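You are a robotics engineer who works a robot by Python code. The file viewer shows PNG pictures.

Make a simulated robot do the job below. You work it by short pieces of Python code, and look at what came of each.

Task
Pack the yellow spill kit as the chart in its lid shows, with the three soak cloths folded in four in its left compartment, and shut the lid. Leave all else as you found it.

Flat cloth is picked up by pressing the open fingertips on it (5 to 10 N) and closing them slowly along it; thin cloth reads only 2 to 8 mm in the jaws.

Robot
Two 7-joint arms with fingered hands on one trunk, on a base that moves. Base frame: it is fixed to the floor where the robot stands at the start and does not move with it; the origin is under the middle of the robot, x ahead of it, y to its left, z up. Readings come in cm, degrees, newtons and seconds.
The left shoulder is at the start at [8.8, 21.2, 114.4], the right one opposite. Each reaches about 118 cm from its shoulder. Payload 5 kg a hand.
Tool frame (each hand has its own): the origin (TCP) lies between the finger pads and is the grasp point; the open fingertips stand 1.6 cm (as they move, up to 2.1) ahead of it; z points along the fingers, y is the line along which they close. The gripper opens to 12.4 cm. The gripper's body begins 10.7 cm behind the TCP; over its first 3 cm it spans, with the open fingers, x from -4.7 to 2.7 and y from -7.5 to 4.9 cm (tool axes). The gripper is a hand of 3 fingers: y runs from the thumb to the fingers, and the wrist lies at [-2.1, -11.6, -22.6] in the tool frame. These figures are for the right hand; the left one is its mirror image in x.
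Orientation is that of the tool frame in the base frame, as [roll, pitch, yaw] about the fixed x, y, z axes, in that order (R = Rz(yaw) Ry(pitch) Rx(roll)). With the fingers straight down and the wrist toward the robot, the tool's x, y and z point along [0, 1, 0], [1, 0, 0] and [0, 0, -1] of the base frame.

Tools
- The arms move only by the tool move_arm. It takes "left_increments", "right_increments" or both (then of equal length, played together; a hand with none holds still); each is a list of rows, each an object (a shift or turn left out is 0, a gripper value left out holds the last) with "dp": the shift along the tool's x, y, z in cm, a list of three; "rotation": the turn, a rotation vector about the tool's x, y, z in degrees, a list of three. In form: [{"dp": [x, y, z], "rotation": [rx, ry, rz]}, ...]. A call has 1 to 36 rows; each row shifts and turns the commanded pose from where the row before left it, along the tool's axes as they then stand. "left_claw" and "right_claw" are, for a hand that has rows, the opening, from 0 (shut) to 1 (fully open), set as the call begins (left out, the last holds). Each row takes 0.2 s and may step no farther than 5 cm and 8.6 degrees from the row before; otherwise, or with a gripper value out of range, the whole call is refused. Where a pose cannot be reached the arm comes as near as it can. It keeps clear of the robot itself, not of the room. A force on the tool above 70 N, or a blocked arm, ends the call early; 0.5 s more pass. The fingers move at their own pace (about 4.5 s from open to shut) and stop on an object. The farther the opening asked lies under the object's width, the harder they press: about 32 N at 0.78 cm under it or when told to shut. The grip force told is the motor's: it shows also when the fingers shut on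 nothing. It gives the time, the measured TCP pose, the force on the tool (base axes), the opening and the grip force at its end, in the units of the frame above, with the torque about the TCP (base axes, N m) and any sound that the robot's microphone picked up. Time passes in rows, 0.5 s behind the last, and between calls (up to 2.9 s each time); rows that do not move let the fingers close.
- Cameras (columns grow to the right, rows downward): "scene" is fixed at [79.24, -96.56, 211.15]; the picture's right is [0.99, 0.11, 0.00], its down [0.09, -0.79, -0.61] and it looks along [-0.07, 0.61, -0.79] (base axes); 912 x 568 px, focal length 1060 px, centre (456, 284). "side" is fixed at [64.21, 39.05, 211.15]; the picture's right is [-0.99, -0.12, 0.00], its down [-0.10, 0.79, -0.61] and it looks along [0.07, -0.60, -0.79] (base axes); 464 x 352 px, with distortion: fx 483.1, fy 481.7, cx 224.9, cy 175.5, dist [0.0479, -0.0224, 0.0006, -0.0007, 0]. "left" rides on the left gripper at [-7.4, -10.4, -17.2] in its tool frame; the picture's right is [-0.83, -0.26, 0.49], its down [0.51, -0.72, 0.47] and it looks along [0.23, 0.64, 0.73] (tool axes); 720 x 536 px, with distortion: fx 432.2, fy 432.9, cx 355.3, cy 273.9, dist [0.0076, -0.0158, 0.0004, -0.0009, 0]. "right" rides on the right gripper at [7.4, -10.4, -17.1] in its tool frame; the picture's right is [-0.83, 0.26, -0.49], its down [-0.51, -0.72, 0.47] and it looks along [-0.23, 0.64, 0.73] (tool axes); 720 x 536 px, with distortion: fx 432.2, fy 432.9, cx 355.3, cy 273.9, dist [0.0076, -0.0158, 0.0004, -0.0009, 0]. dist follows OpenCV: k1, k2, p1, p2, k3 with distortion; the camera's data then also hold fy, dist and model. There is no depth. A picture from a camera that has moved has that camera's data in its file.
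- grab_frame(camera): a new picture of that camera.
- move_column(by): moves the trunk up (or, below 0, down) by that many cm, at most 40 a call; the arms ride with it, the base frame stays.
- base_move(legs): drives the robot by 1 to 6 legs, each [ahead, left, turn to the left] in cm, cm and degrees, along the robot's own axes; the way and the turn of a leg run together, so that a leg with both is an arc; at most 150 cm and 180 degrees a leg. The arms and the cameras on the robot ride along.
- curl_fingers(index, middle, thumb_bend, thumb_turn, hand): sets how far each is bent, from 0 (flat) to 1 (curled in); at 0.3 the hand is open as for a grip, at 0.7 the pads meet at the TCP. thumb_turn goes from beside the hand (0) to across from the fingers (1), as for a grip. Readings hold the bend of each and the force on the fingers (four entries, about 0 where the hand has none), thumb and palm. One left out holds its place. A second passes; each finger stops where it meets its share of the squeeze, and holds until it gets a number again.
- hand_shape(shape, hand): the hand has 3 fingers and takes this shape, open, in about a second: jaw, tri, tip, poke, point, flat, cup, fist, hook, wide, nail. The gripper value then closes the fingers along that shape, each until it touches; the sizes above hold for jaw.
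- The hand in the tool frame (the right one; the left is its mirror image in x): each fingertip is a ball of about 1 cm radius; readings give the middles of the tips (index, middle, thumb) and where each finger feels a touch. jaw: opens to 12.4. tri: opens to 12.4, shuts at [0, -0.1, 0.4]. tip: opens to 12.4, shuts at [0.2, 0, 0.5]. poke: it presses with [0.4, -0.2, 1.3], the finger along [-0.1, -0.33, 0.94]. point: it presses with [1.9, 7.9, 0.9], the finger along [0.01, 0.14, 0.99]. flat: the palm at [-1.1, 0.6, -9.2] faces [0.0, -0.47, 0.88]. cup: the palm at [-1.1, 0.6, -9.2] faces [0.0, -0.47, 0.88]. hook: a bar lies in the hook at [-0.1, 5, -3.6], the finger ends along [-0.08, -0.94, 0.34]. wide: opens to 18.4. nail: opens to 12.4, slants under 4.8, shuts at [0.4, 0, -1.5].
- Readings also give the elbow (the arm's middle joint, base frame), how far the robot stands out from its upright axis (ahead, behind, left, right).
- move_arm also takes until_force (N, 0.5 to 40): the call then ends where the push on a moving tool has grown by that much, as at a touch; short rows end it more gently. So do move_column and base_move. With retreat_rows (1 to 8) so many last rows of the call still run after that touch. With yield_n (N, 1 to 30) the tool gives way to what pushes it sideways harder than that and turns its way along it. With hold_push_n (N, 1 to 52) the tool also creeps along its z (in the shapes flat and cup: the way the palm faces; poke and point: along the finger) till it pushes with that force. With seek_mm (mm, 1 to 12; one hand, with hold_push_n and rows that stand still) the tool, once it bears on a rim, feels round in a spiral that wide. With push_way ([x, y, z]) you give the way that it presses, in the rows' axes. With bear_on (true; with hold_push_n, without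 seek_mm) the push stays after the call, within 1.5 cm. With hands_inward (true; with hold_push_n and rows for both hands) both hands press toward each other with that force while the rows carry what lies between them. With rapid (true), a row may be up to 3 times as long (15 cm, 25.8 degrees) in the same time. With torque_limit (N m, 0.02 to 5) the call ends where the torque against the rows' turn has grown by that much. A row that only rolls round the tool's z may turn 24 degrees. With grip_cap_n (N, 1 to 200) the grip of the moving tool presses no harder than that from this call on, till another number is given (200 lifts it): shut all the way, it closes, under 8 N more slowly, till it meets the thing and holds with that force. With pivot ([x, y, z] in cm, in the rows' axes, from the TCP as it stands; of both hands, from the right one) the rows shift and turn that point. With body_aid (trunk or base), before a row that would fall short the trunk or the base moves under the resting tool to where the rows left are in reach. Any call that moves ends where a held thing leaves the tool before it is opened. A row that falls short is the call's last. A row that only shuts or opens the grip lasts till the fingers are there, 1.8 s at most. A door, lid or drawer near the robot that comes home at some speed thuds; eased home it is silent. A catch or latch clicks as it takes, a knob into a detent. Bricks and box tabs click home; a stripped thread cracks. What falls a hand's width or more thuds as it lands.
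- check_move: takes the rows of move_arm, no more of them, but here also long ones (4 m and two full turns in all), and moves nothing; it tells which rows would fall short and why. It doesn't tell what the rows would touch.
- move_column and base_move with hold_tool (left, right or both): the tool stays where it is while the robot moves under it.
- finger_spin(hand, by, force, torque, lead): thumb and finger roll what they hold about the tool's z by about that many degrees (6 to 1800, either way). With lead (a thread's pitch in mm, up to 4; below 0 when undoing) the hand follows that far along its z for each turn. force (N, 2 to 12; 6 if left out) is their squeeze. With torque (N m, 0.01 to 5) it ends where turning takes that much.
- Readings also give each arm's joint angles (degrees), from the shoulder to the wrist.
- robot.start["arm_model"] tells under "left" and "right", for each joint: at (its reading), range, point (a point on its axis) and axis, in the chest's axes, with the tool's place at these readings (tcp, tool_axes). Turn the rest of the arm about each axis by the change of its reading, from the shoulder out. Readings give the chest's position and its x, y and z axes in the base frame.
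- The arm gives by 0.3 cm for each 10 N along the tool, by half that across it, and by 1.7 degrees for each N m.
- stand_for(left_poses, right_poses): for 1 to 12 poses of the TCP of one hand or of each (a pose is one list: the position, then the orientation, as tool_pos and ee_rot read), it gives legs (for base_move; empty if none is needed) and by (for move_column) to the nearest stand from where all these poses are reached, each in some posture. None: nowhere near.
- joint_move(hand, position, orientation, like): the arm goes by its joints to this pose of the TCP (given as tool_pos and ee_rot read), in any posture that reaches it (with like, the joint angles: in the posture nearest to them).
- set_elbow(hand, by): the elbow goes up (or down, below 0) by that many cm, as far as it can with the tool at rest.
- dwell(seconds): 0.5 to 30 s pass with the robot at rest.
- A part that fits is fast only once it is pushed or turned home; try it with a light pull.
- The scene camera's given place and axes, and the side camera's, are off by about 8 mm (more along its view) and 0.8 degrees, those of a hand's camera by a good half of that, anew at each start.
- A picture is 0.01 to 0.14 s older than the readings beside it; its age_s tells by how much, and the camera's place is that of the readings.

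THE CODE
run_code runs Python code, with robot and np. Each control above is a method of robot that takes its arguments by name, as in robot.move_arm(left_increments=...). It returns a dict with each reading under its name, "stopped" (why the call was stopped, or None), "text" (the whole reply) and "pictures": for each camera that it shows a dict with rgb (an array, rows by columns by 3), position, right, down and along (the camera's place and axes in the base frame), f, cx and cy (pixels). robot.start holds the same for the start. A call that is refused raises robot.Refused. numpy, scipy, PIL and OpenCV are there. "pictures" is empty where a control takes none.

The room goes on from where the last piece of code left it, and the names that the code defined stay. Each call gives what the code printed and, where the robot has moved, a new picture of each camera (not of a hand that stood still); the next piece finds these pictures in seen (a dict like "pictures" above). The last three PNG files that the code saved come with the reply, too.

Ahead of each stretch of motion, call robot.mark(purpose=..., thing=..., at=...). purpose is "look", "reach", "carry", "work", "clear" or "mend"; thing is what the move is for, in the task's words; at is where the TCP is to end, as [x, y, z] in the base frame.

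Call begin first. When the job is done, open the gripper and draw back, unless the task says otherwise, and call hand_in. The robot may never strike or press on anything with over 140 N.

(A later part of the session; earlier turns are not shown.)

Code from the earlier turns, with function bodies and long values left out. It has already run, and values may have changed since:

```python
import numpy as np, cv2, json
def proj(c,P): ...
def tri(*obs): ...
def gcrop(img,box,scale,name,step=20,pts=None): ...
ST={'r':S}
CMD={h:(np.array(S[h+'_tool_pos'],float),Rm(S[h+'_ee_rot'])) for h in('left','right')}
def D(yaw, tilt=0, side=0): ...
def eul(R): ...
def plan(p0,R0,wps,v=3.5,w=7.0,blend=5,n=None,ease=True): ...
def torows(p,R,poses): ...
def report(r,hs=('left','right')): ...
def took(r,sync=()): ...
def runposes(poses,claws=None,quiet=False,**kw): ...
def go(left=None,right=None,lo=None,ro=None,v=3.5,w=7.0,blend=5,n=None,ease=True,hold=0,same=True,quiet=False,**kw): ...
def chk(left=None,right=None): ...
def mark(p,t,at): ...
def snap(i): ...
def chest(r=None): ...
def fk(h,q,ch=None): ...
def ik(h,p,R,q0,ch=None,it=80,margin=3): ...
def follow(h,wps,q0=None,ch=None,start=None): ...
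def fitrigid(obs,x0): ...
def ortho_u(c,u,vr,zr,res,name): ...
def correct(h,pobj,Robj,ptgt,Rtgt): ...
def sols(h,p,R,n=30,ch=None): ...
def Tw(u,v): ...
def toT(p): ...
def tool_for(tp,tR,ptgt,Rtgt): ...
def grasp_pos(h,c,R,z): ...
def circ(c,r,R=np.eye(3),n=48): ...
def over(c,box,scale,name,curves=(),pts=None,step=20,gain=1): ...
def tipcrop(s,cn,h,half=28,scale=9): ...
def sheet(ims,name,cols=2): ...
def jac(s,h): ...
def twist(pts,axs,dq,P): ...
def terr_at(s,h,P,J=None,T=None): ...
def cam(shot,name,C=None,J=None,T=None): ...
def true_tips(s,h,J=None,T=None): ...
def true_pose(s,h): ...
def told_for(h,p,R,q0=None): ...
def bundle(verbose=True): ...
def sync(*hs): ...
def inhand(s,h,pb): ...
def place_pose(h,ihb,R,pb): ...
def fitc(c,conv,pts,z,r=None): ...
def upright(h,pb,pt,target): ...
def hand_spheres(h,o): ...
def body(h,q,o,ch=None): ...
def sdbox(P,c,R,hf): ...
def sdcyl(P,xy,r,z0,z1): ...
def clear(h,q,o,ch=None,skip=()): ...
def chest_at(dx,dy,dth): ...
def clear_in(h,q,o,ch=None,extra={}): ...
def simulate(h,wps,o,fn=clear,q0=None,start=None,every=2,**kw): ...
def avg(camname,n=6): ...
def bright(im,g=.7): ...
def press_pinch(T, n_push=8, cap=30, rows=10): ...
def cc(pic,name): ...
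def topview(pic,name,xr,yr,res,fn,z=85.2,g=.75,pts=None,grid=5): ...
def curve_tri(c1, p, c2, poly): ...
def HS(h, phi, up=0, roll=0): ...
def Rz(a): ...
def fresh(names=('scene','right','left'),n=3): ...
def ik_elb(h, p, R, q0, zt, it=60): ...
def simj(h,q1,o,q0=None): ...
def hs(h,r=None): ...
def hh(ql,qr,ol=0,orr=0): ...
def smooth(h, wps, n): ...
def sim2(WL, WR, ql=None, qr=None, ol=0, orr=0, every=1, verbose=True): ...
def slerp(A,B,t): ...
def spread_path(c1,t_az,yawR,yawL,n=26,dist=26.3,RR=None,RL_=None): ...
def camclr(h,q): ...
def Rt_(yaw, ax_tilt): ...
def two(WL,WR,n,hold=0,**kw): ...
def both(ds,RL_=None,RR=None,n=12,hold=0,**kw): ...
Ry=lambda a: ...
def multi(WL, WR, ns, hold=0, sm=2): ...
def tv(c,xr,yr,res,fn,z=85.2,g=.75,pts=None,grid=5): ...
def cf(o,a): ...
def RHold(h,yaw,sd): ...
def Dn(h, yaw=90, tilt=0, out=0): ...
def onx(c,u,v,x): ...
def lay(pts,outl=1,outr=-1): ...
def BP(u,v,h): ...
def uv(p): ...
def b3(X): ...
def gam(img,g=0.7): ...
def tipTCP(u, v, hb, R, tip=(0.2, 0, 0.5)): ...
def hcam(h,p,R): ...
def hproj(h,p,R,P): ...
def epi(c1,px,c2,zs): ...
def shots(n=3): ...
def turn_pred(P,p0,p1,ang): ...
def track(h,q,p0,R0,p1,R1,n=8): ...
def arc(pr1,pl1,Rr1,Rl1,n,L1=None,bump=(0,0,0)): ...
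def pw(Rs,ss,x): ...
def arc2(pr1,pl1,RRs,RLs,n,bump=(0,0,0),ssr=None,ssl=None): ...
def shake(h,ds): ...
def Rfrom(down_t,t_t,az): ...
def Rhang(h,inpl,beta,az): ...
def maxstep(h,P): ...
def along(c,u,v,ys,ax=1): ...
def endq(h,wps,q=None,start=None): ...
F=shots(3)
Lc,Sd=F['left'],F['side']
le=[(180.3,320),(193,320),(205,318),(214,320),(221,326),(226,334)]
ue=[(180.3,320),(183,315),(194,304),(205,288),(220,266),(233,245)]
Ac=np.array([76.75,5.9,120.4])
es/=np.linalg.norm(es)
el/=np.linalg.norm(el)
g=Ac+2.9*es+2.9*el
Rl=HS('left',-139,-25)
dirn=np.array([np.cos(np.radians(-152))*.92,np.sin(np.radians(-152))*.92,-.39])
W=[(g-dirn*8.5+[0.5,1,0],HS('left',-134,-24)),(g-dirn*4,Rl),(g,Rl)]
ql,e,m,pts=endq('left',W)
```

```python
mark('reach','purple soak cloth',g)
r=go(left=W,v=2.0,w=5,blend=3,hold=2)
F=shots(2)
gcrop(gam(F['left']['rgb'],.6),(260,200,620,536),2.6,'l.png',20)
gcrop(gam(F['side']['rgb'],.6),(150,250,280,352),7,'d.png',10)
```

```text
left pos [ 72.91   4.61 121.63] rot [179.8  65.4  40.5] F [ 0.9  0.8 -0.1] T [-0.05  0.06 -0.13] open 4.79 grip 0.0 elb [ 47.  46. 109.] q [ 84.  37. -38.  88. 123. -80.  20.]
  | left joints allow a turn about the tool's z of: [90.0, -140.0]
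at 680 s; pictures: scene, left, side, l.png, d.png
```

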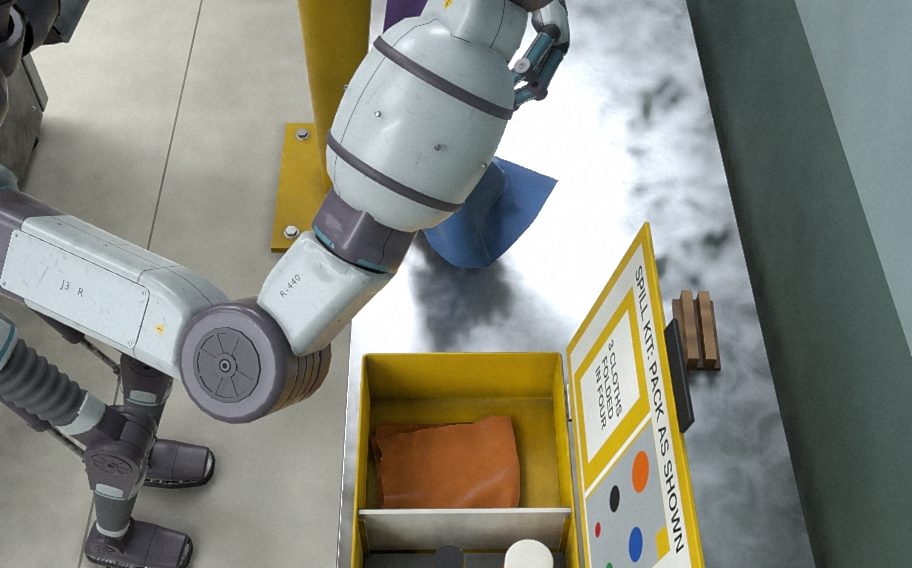

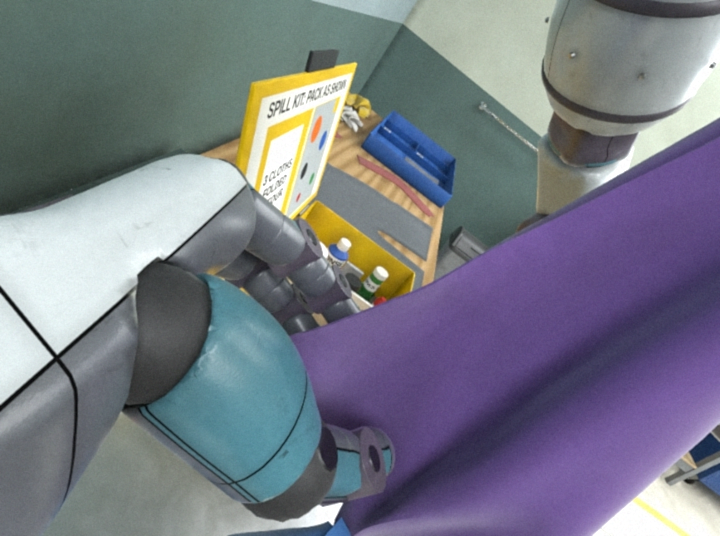

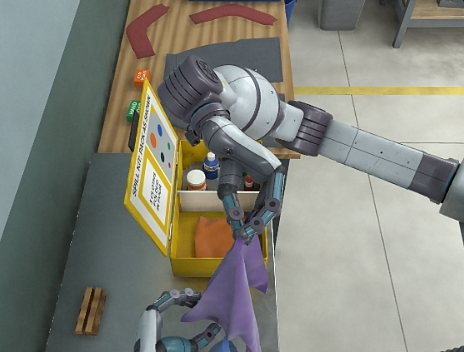

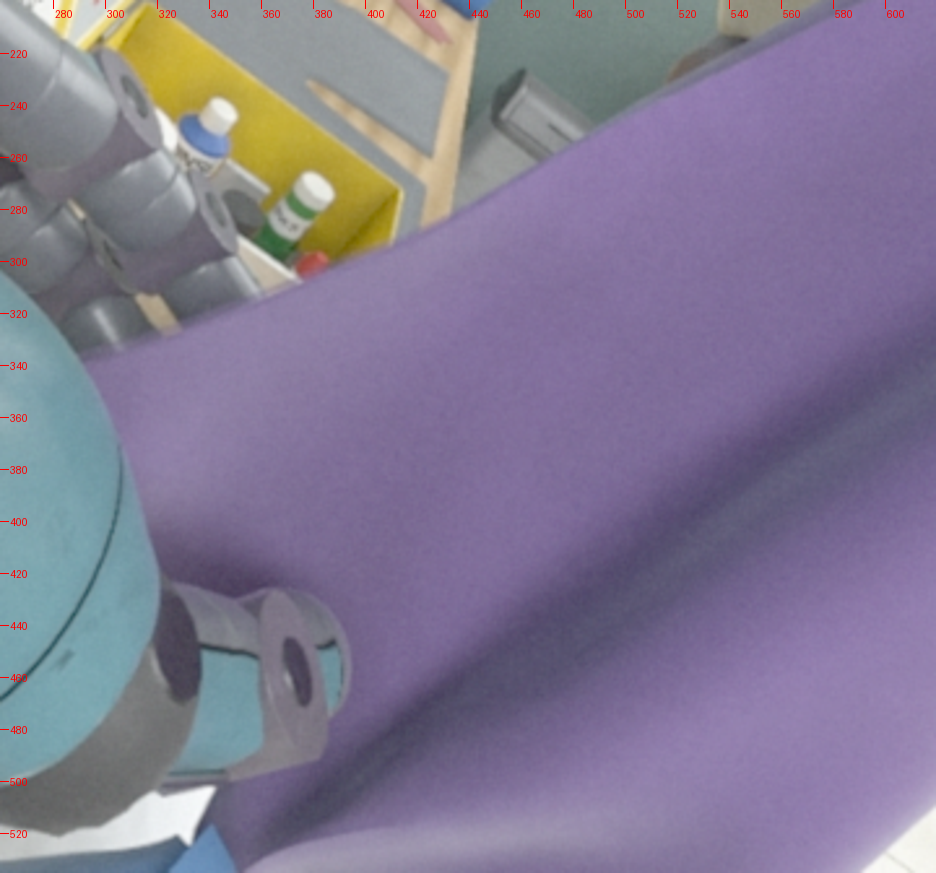

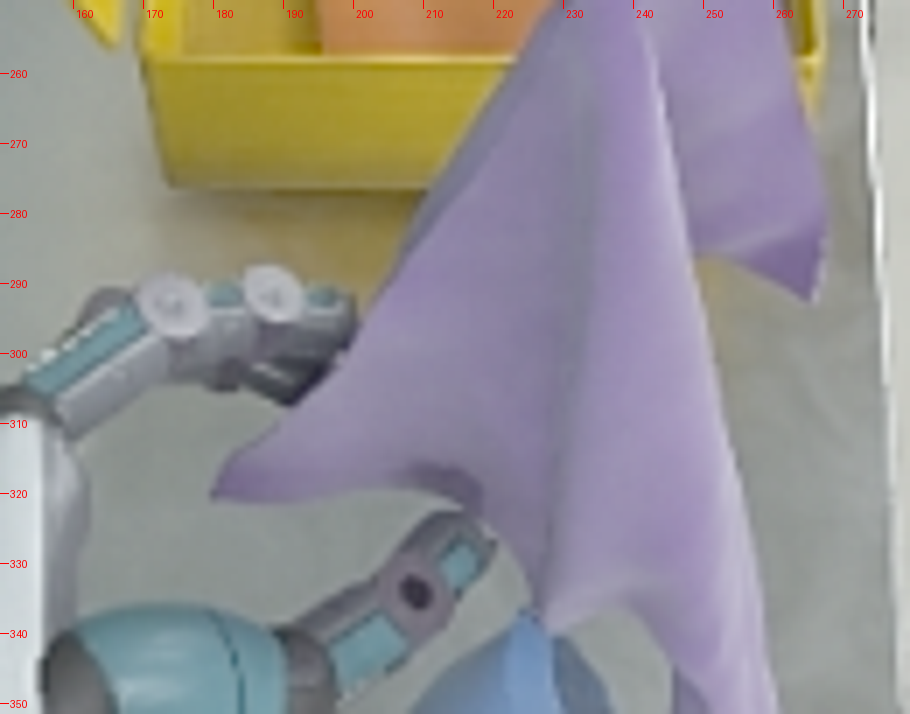

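```python
r=go(left=[],n=9,lo=0,grip_cap_n=30)
F=shots(2)
gcrop(gam(F['side']['rgb'],.6),(150,250,280,352),7,'d.png',10)
```

```text
left pos [ 72.9    4.63 121.65] rot [179.8  65.4  40.5] F [1.1 1.1 0.2] T [-0.04  0.06 -0.14] open 0.0 grip 29.9 elb [ 47.  46. 109.] q [ 84.  37. -38.  88. 123. -80.  20.]
  | left joints allow a turn about the tool's z of: [90.0, -140.0]
at 688 s; pictures: scene, left, side, d.png
```

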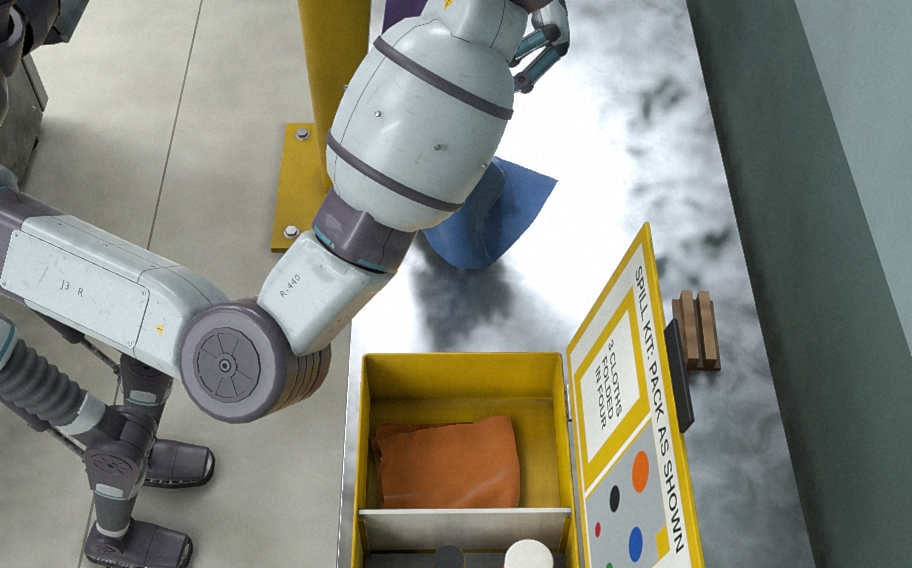

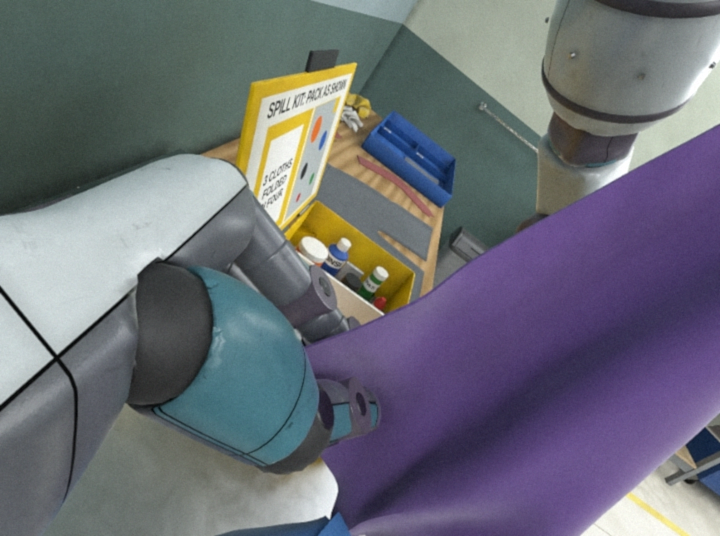

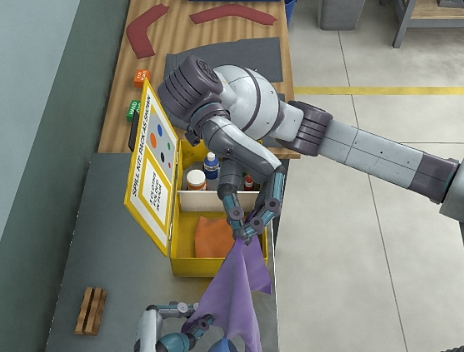

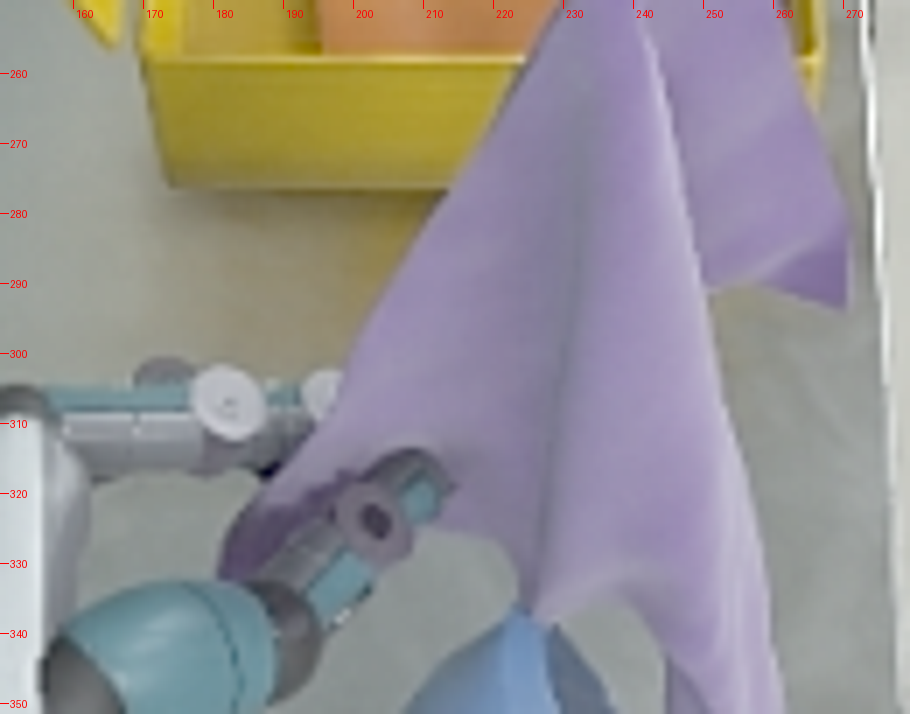

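```python
for pos in([82,24,142.],[84,18,140.],[80,30,140.]):
  for inpl,beta,az in((50,0,40),(50,0,60),(50,25,50),(50,25,70),(50,45,60),(50,45,80),(40,35,75)):
    Rh=Rhang('left',inpl,beta,az)
    q,e,m,pts=endq('left',[(np.array([80,16,132.]),D(45,10)),(np.array(pos),Rh)]);print(pos,inpl,beta,az,q.round(0),e,m,camclr('left',q),pts[3].round(0),pts[5].round(0))
```

```text
[82, 24, 142.0] 50 0 40 [119.  49. -54. 108.  58. -88. -18.] 0.0 3.1 3.1 [ 45.  53. 131.] [ 62.  23. 158.]
[82, 24, 142.0] 50 0 60 [ 125.   44.  -63.  105.   48. -100.   -2.] 0.0 4.0 4.0 [ 47.  50. 135.] [ 64.  16. 158.]
[82, 24, 142.0] 50 25 50 [111.  54. -51. 118.  39. -78.   7.] 0.0 5.3 6.1 [ 42.  56. 127.] [ 59.  23. 152.]
[82, 24, 142.0] 50 25 70 [119.  47. -63. 115.  27. -98.  20.] 0.0 5.4 6.4 [ 46.  52. 131.] [ 60.  15. 152.]
[82, 24, 142.0] 50 45 60 [105.  53. -52. 124.  14. -80.  29.] 0.0 5.4 7.9 [ 42.  56. 124.] [ 57.  20. 145.]
[82, 24, 142.0] 50 45 80 [ 115.   45.  -66.  119.    4. -102.   35.] 0.0 5.4 7.5 [ 47.  51. 129.] [ 60.  12. 145.]
[82, 24, 142.0] 40 35 75 [115.  48. -58. 118.  25. -94.  30.] 0.0 5.4 7.4 [ 45.  53. 129.] [ 59.  17. 151.]
[84, 18, 140.0] 50 0 40 [119.  43. -58. 107.  54. -88. -14.] 0.0 3.5 3.5 [ 48.  50. 132.] [ 64.  17. 156.]
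[84, 18, 140.0] 50 0 60 [ 125.   38.  -66.  103.   46. -101.    2.] 0.0 4.4 4.4 [ 50.  46. 135.] [ 66.  10. 156.]
[84, 18, 140.0] 50 25 50 [112.  47. -56. 117.  34. -80.  12.] 0.0 5.3 6.4 [ 46.  52. 127.] [ 61.  17. 150.]
[84, 18, 140.0] 50 25 70 [120.  40. -67. 113.  24. -99.  23.] 0.0 5.4 6.6 [ 50.  47. 132.] [ 62.   9. 150.]
[84, 18, 140.0] 50 45 60 [106.  46. -57. 122.   9. -83.  32.] 0.0 5.4 8.0 [ 46.  52. 123.] [ 59.  14. 143.]
[84, 18, 140.0] 50 45 80 [ 116.   38.  -70.  116.    1. -105.   38.] 0.0 5.4 7.6 [ 51.  46. 129.] [ 62.   6. 143.]
[84, 18, 140.0] 40 35 75 [116.  42. -62. 116.  21. -97.  34.] 0.0 5.4 7.6 [ 49.  49. 129.] [ 61.  11. 149.]
[80, 30, 140.0] 50 0 40 [115.  56. -51. 111.  61. -85. -21.] 0.0 2.9 2.9 [ 40.  57. 129.] [ 60.  29. 156.]
[80, 30, 140.0] 50 0 60 [121.  51. -60. 110.  49. -98.  -5.] 0.0 3.9 3.9 [ 43.  54. 132.] [ 62.  22. 156.]
[80, 30, 140.0] 50 25 50 [106.  62. -47. 121.  43. -73.   5.] 0.0 5.3 6.1 [ 36.  60. 125.] [ 57.  29. 150.]
[80, 30, 140.0] 50 25 70 [115.  54. -58. 120.  29. -94.  18.] 0.0 5.4 6.4 [ 42.  56. 129.] [ 58.  21. 150.]
[80, 30, 140.0] 50 45 60 [ 98.  62. -46. 127.  16. -74.  29.] 0.0 5.4 8.1 [ 36.  60. 122.] [ 55.  26. 143.]
[80, 30, 140.0] 50 45 80 [110.  53. -61. 124.   5. -98.  34.] 0.0 5.4 7.7 [ 42.  55. 126.] [ 58.  18. 143.]
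[80, 30, 140.0] 40 35 75 [110.  56. -54. 122.  26. -90.  29.] 0.0 5.4 7.4 [ 40.  57. 127.] [ 57.  23. 149.]
at 688 s; pictures: none, as the robot has not moved
```

```python
RLh=Rhang('left',50,22,55)
A,B=arc2(np.array([73,6,123.]),np.array([84,22,142.]),[D(150,78)],[D(48,12),RLh],36,bump=(5,3,0))
d=[round(float(np.linalg.norm(a[0]-b[0])),1) for a,b in zip(A,B)];print(d[::4])
ql,qr=sim2(A,B,every=4);print(maxstep('left',A),maxstep('right',B))
```

```text
[29.3, 28.9, 28.1, 27.2, 27.2, 27.2, 27.2, 27.2, 27.2]
0 L [ 73.   5. 122.] [ 85.  37. -38.  89. 121. -80.  19.] [ 47.  46. 110.] R [ 66.   2. 150.] [109.  27. -41.  86. -30.  84.  56.] [ 55. -43. 125.] hh 21.2
4 L [ 75.   7. 122.] [ 89.  39. -39.  88. 116. -81.  16.] [ 47.  47. 113.] R [ 67.   2. 149.] [106.  28. -40.  89. -28.  78.  60.] [ 54. -44. 123.] hh 19.6
8 L [ 79.  11. 123.] [ 94.  40. -41.  86. 108. -83.  10.] [ 48.  48. 116.] R [ 67.   2. 147.] [102.  30. -40.  92. -27.  71.  63.] [ 53. -45. 120.] hh 18.9
12 L [ 84.  15. 126.] [ 99.  42. -42.  84.  98. -83.   3.] [ 48.  49. 120.] R [ 69.   2. 144.] [ 95.  33. -40.  97. -26.  61.  67.] [ 51. -47. 116.] hh 18.9
16 L [ 87.  20. 129.] [104.  44. -44.  86.  87. -80.  -4.] [ 47.  51. 123.] R [ 70.   2. 139.] [ 88.  36. -40. 103. -24.  49.  70.] [ 48. -49. 111.] hh 19.5
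20 L [ 89.  23. 134.] [108.  46. -46.  90.  75. -78.  -4.] [ 46.  52. 125.] R [ 71.   3. 134.] [ 79.  37. -41. 108. -23.  37.  72.] [ 45. -51. 106.] hh 20.3
24 L [ 88.  24. 138.] [112.  48. -49.  98.  63. -78.   0.] [ 45.  53. 127.] R [ 72.   4. 129.] [ 73.  38. -42. 112. -22.  25.  74.] [ 42. -51. 103.] hh 20.4
28 L [ 86.  23. 140.] [114.  48. -52. 106.  52. -81.   5.] [ 45.  53. 129.] R [ 73.   5. 125.] [ 69.  37. -43. 115. -21.  14.  76.] [ 41. -50. 100.] hh 18.8
32 L [ 85.  22. 142.] [115.  48. -54. 111.  42. -83.   8.] [ 45.  53. 129.] R [ 73.   6. 124.] [ 67.  37. -44. 117. -20.   6.  78.] [ 40. -50.  99.] hh 17.2
35 L [ 84.  22. 142.] [115.  48. -56. 114.  36. -85.   9.] [ 45.  53. 129.] R [ 73.   6. 123.] [ 67.  37. -45. 119. -19.  -0.  79.] [ 40. -50.  99.] hh 15.9
{'Rbox': (7.9, 31), 'ikL': (-0.0, 0), 'ikR': (-0.0, 0)}
(np.float64(1.87), np.float64(4.94)) (np.float64(1.48), np.float64(3.64))
at 688 s; pictures: none, as the robot has not moved
```

```python
A,B=arc2(np.array([73,6,123.]),np.array([84,22,142.]),[D(150,78)],[D(48,12),RLh],30,bump=(5,3,0))
mark('mend','purple soak cloth',[84,22,142])
r=runposes({'left':A+[A[-1]]*4,'right':B+[B[-1]]*4})
```

```text
left pos [ 83.98  22.03 141.92] rot [148.2 -45.   78.6] F [ 0.6  0.4 -2.1] T [-0.06 -0.06 -0.15] open 0.0 grip 30.0 elb [ 45.  53. 129.] q [115.  48. -56. 114.  36. -85.   9.]
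right pos [ 73.1    6.02 122.92] rot [102.1   0.1 149.8] F [-3.4 -0.5  0.2] T [ 0.01  0.11 -0.54] open 0.0 grip 29.6 elb [ 40. -50.  99.] q [ 67.  37. -45. 119. -18.  -0.  79.]
  | left joints allow a turn about the tool's z of: [200.0, -70.0] | right joints allow a turn about the tool's z of: [170.0, -260.0]
at 695 s; pictures: scene, right, left, side
```

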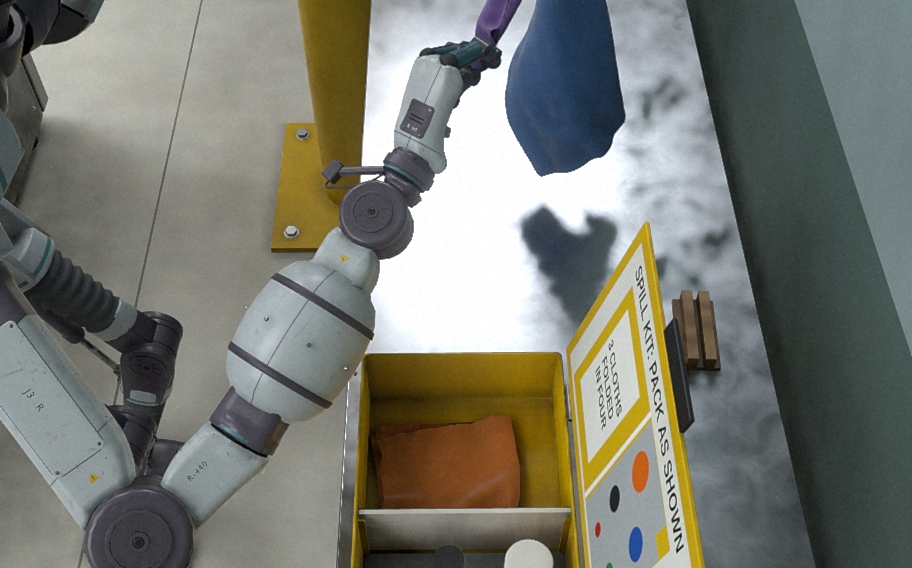

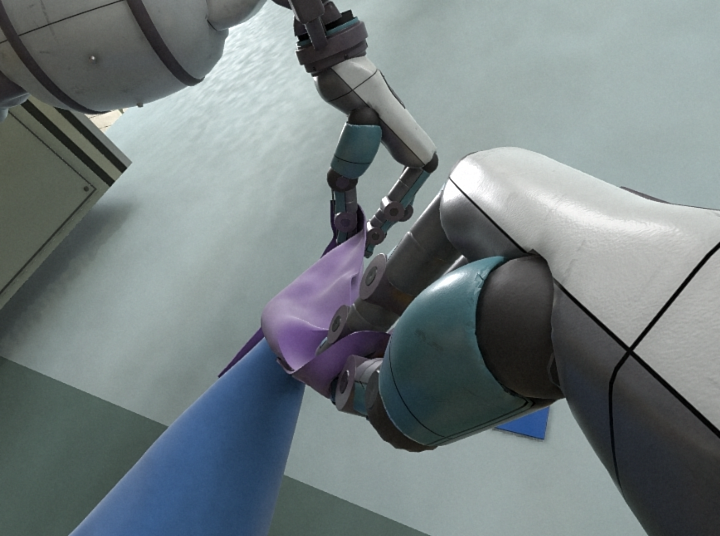

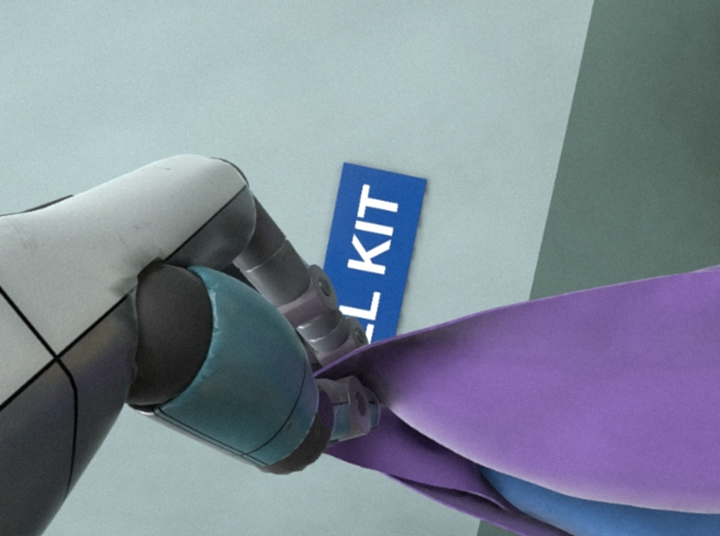

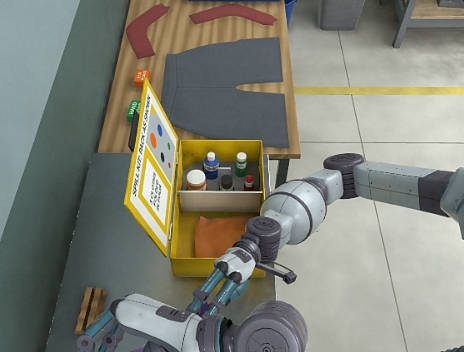

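```python
W=[(np.array([69,-1,122.]),D(148,72)),(np.array([67,-6,116.]),HS('right',62,-14,-25))]
P=[CMD['right']]*4+plan(*CMD['right'],W,2,6,3)
print(endq('right',W)[:3]);simulate('right',W,4.8)
print(hproj('right',*W[-1],[[84,22,142],[78,14,111],[84,22,100]]).tolist())
mark('clear','purple soak cloth',W[-1][0])
r=runposes({'right':P+[P[-1]]*6},{'right':4.8/12.4})
```

```text
(array([ 44.59,  44.31, -29.92, 140.01,   2.81, -40.81, 107.56]), np.float64(0.0), np.float64(8.4))
{'ik': (np.float64(-0.0), [72.0, 5.0, 123.0])} q [ 45.  44. -30. 140.   3. -41. 108.] elb [ 26. -55.  95.]
[[30.0, 174.0], [228.0, 440.0], [255.0, 511.0]]
right pos [ 67.12  -6.01 115.96] rot [120.6 -61.4 124.2] F [-3.8 -0.8 -0.2] T [-0.01  0.05 -0.33] open 4.7 grip 0.1 elb [ 26. -55.  95.] q [ 45.  44. -30. 140.   2. -41. 108.]
  | right joints allow a turn about the tool's z of: [100.0, -320.0]
at 701 s; pictures: scene, right, side
```

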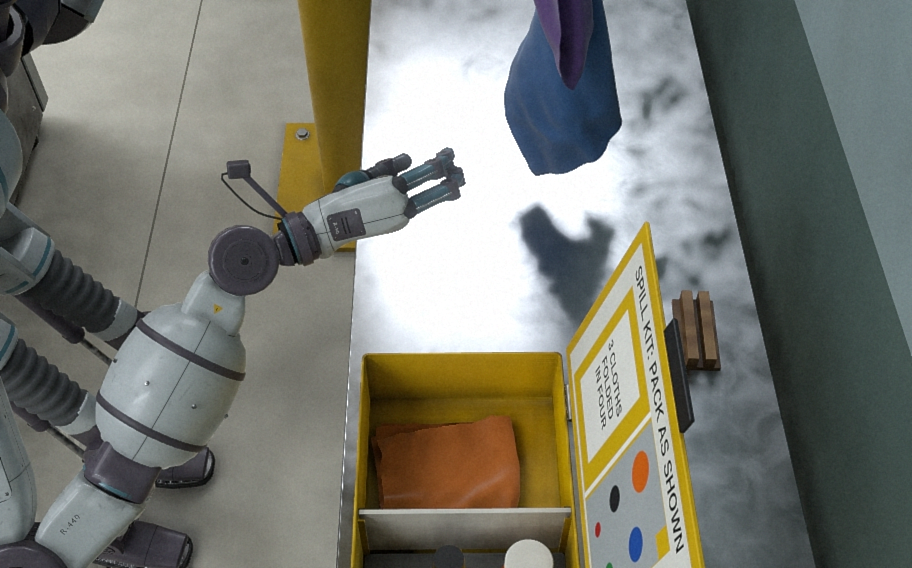

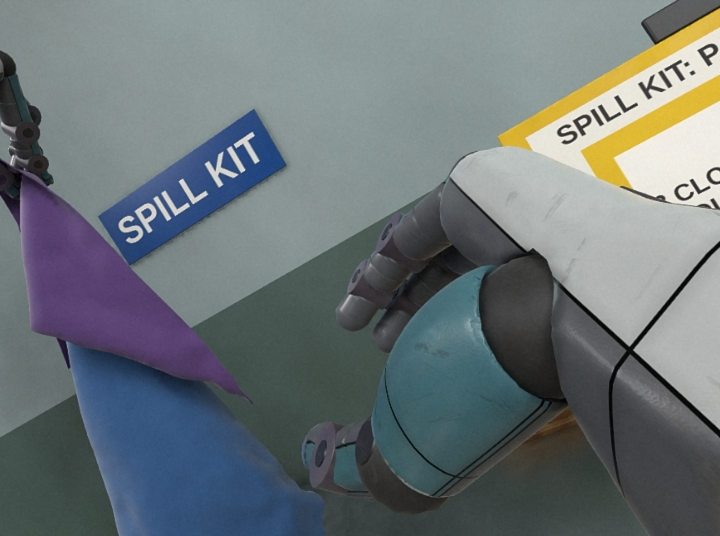

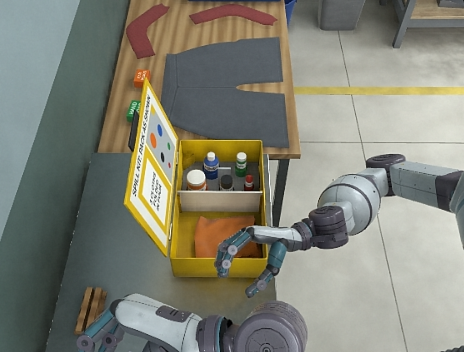

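```python
F=shots(2);F=shots(3)
gcrop(gam(F['right']['rgb'],.55),(0,40,280,440),2.6,'r.png',20)
gcrop(gam(F['left']['rgb'],.6),(280,230,720,536),2.3,'l.png',20)
gcrop(gam(F['scene']['rgb'],.6),(490,0,640,190),5,'s.png',10)
```

```text
at 702 s; pictures: r.png, l.png, s.png
```

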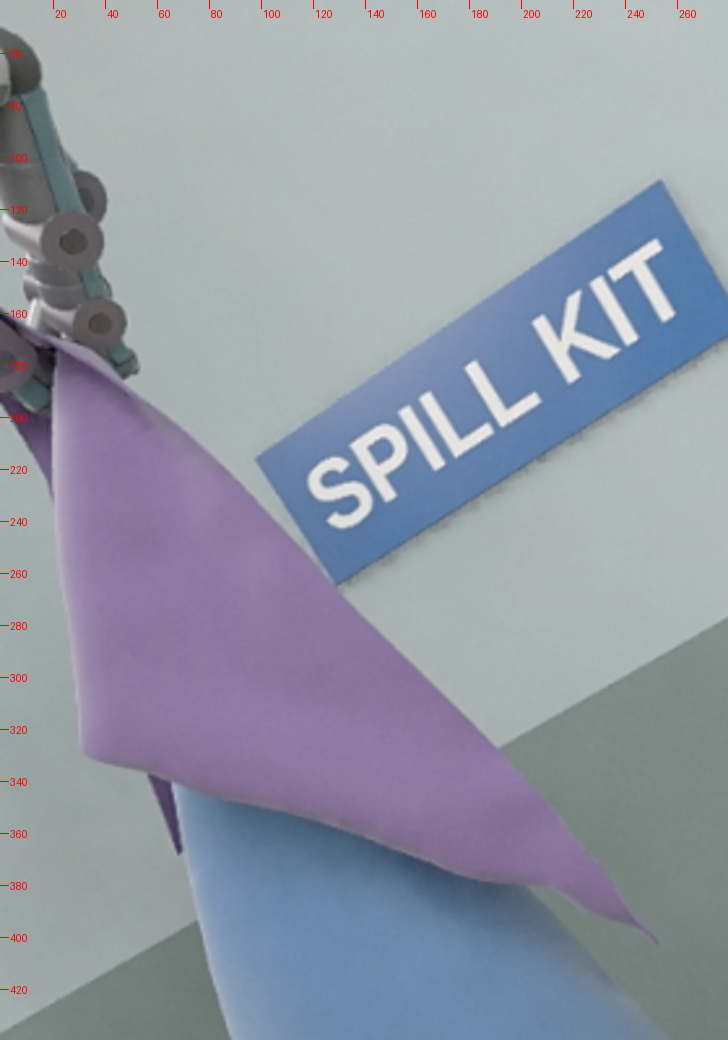

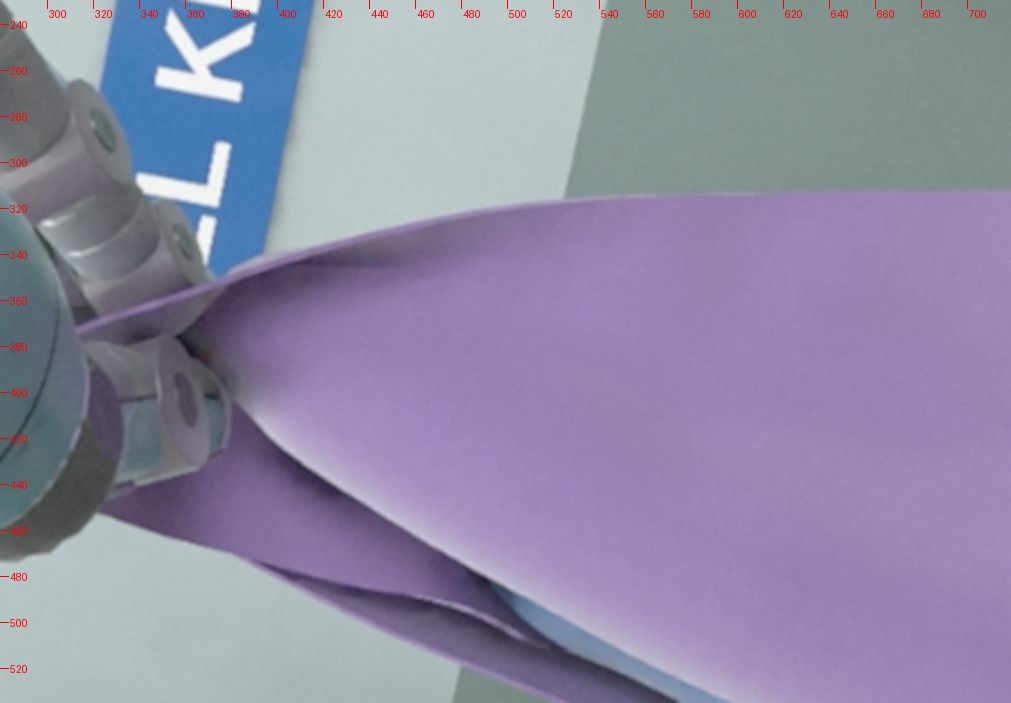

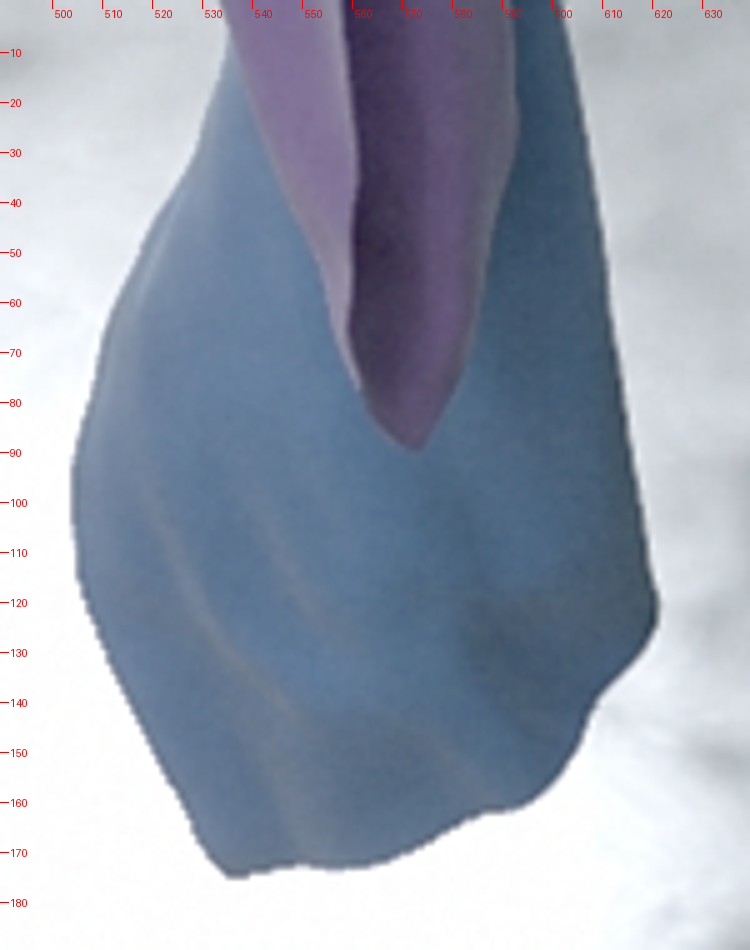

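```python
hp=np.array([83,12,140.]);RLh2=Rhang('left',45,22,-10)
q,e,m,pts=endq('left',[(hp,RLh2)]);print(q.round(0),e,m,pts[3].round(0),pts[5].round(0),hh(q,np.array(ST['r']['right_joint angles']),0,4.8))
print(hproj('right',*CMD['right'],[hp,hp+[0,-8,-15],hp+[0,0,-33]]).tolist())
for p,Rr in(([67,-9,122.],D(135,55)),([68,-10,122.],HS('right',65,-5,-35)),([70,-12,124.],HS('right',75,-10,-25))):
    print(hproj('right',np.array(p),Rr,[hp,hp+[0,-8,-15],hp+[0,0,-33]]).tolist(),proj(F['scene'],hp+[0,-8,-15]))
```

```text
[105.  48. -43.  96. 108. -60. -60.] 0.0 2.6 [ 45.  53. 124.] [ 72.  32. 152.] 28.3
[[98.0, 136.0], [254.0, 239.0], [290.0, 435.0]]
[[353.0, 149.0], [340.0, 298.0], [192.0, 419.0]] [[561.44  63.17]]
[[170.0, 253.0], [292.0, 349.0], [320.0, 550.0]] [[561.44  63.17]]
[[153.0, 244.0], [287.0, 339.0], [334.0, 506.0]] [[561.44  63.17]]
at 702 s; pictures: none, as the robot has not moved
```

```python
hp=np.array([83,13,140.]);RLh2=Rhang('left',45,30,-2)
A,B=two([(hp,RLh2)],[(np.array([70,-11,123.]),HS('right',72,-10,-20))],20,hold=8)
ql,qr=sim2(A,B,orr=4.8,every=10);print(camclr('left',ql),maxstep('left',A),maxstep('right',B))
mark('mend','purple soak cloth',hp)
r=runposes({'left':A,'right':B})
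F=shots(2);F=shots(2)
gcrop(gam(F['right']['rgb'],.55),(80,180,400,536),2.6,'r.png',20)
gcrop(gam(F['scene']['rgb'],.6),(480,0,680,230),4,'s.png',20)
```

```text
0 L [ 84.  22. 142.] [115.  48. -56. 114.  37. -84.   9.] [ 45.  53. 129.] R [ 67.  -6. 116.] [ 45.  45. -30. 140.   3. -41. 108.] [ 26. -56.  95.] hh 29.7
10 L [ 83.  17. 141.] [107.  55. -48. 111.  68. -54. -15.] [ 41.  57. 125.] R [ 69.  -9. 120.] [ 50.  52. -29. 137.  16. -33. 110.] [ 27. -60. 101.] hh 30.7
20 L [ 83.  13. 140.] [101.  52. -42. 102. 102. -50. -49.] [ 43.  55. 122.] R [ 70. -11. 123.] [ 55.  57. -30. 134.  25. -27. 111.] [ 28. -63. 105.] hh 26.8
27 L [ 83.  13. 140.] [101.  52. -42. 102. 102. -50. -49.] [ 43.  55. 122.] R [ 70. -11. 123.] [ 55.  57. -30. 134.  25. -27. 111.] [ 28. -63. 105.] hh 26.8
{'ikL': (-0.0, 0), 'ikR': (-0.0, 0)}
4.0 (np.float64(0.77), np.float64(4.94)) (np.float64(0.75), np.float64(0.9))
left pos [ 82.93  13.09 139.98] rot [141.  -37.3  24. ] F [ 0.3  1.  -1.3] T [-0.17 -0.02 -0.15] open 0.0 grip 30.0 elb [ 43.  55. 122.] q [101.  51. -42. 101. 103. -50. -50.]
right pos [ 70.08 -11.04 122.93] rot [117.4 -67.3 136.3] F [-3.7 -0.8 -0.1] T [ 0.    0.08 -0.41] open 4.7 grip 0.1 elb [ 28. -62. 105.] q [ 56.  57. -30. 133.  26. -27. 110.]
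  | left joints allow a turn about the tool's z of: [150.0, -190.0] | right joints allow a turn about the tool's z of: [110.0, -360.0]
at 707 s; pictures: scene, right, left, side, r.png, s.png
```

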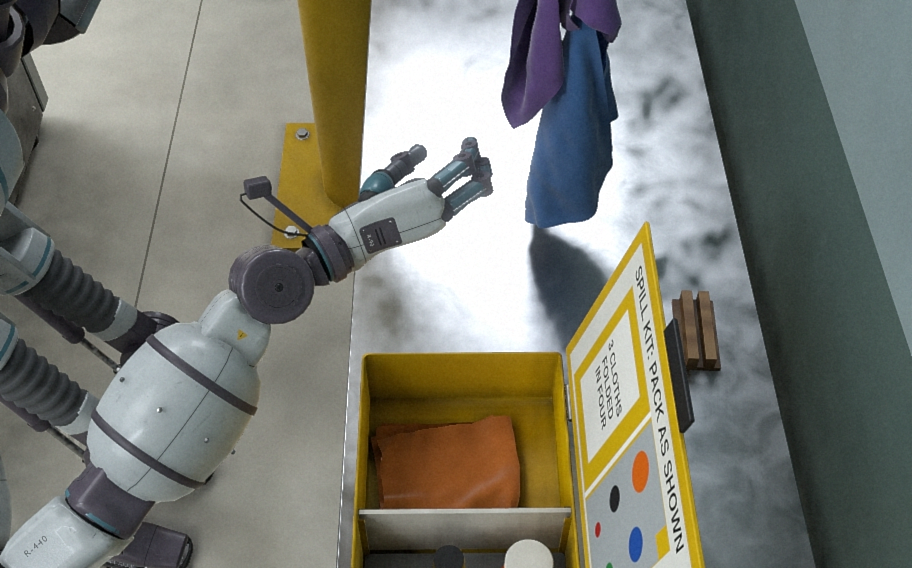

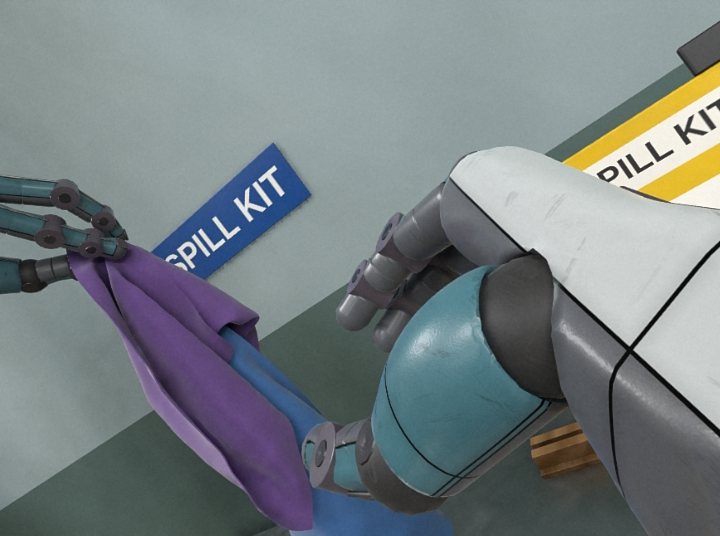

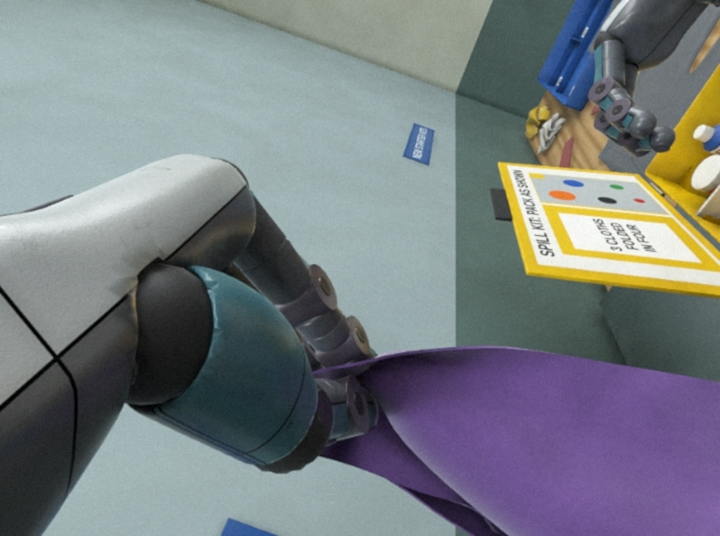

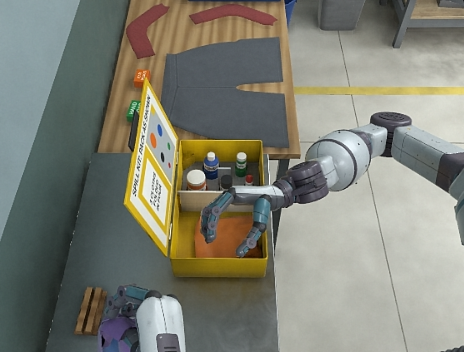

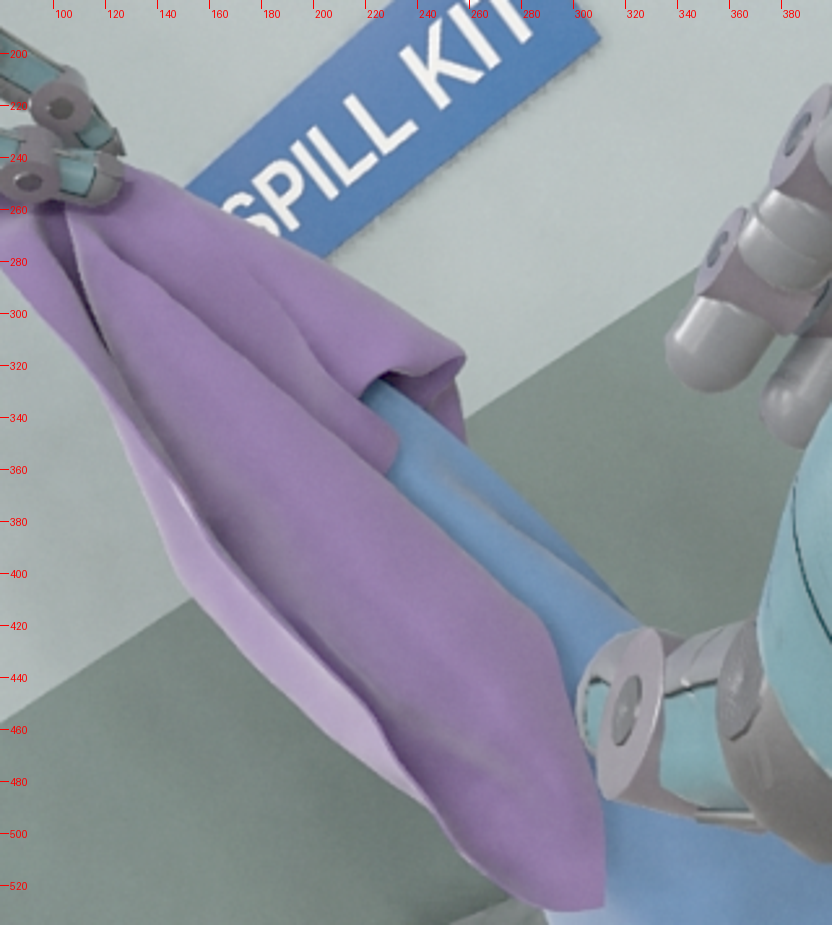

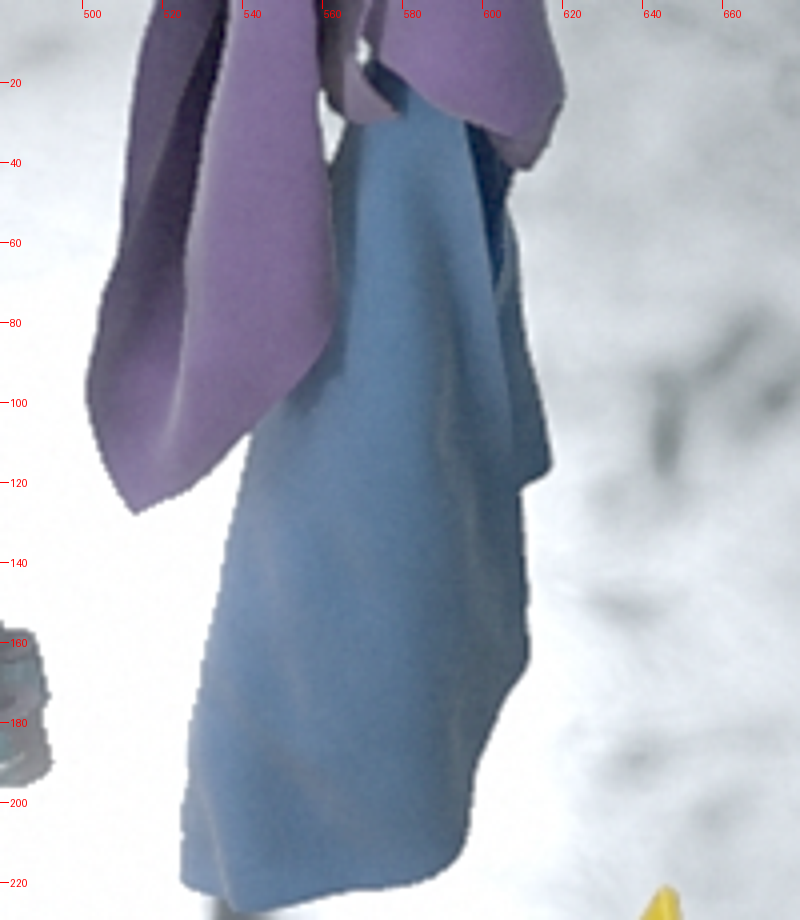

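```python
F=shots(4)
gcrop(gam(F['right']['rgb'],.5),(20,190,180,330),6,'r.png',10)
gcrop(gam(F['side']['rgb'],.5),(85,275,175,352),9,'d.png',10)
gcrop(gam(F['left']['rgb'],.5),(290,300,460,470),5,'l.png',10)
r=ST['r'];print({k:r[k] for k in r if k.startswith('left') and any(s in k for s in('finger','bend','touch','thumb','palm'))})
S,Rc=F['scene'],F['right']
print('C2',tri((S,513,127),(Rc,311,528)),'F',tri((S,562,85),(Rc,290,425)),'K',tri((S,612,41),(Rc,259,349)),tri((S,620,25),(Rc,258,317)),tri((S,579,28),(Rc,233,350)))
```

```text
{'left_finger_force': 30.0, 'left_bend': [0.7, 0.71, 0.69, 1.0], 'left_finger forces': [0.0, 0.1, 0.1, 0.0, 0.1, 0.0], 'left_fingertips': [[-0.81, 0.29, 0.52], [1.75, 0.16, 0.57], [0.11, -1.4, 0.43]]}
C2 (array([ 77.52,   8.73, 109.2 ]), [0.03, 0.03]) F (array([ 83.69,   9.82, 116.03]), [0.27, 0.27]) K (array([ 89.27,  11.75, 122.86]), [0.26, 0.26]) (array([ 90.06,  10.23, 126.1 ]), [0.24, 0.24]) (array([ 84.99,  10.69, 125.09]), [0.05, 0.05])
at 707 s; pictures: r.png, d.png, l.png
```

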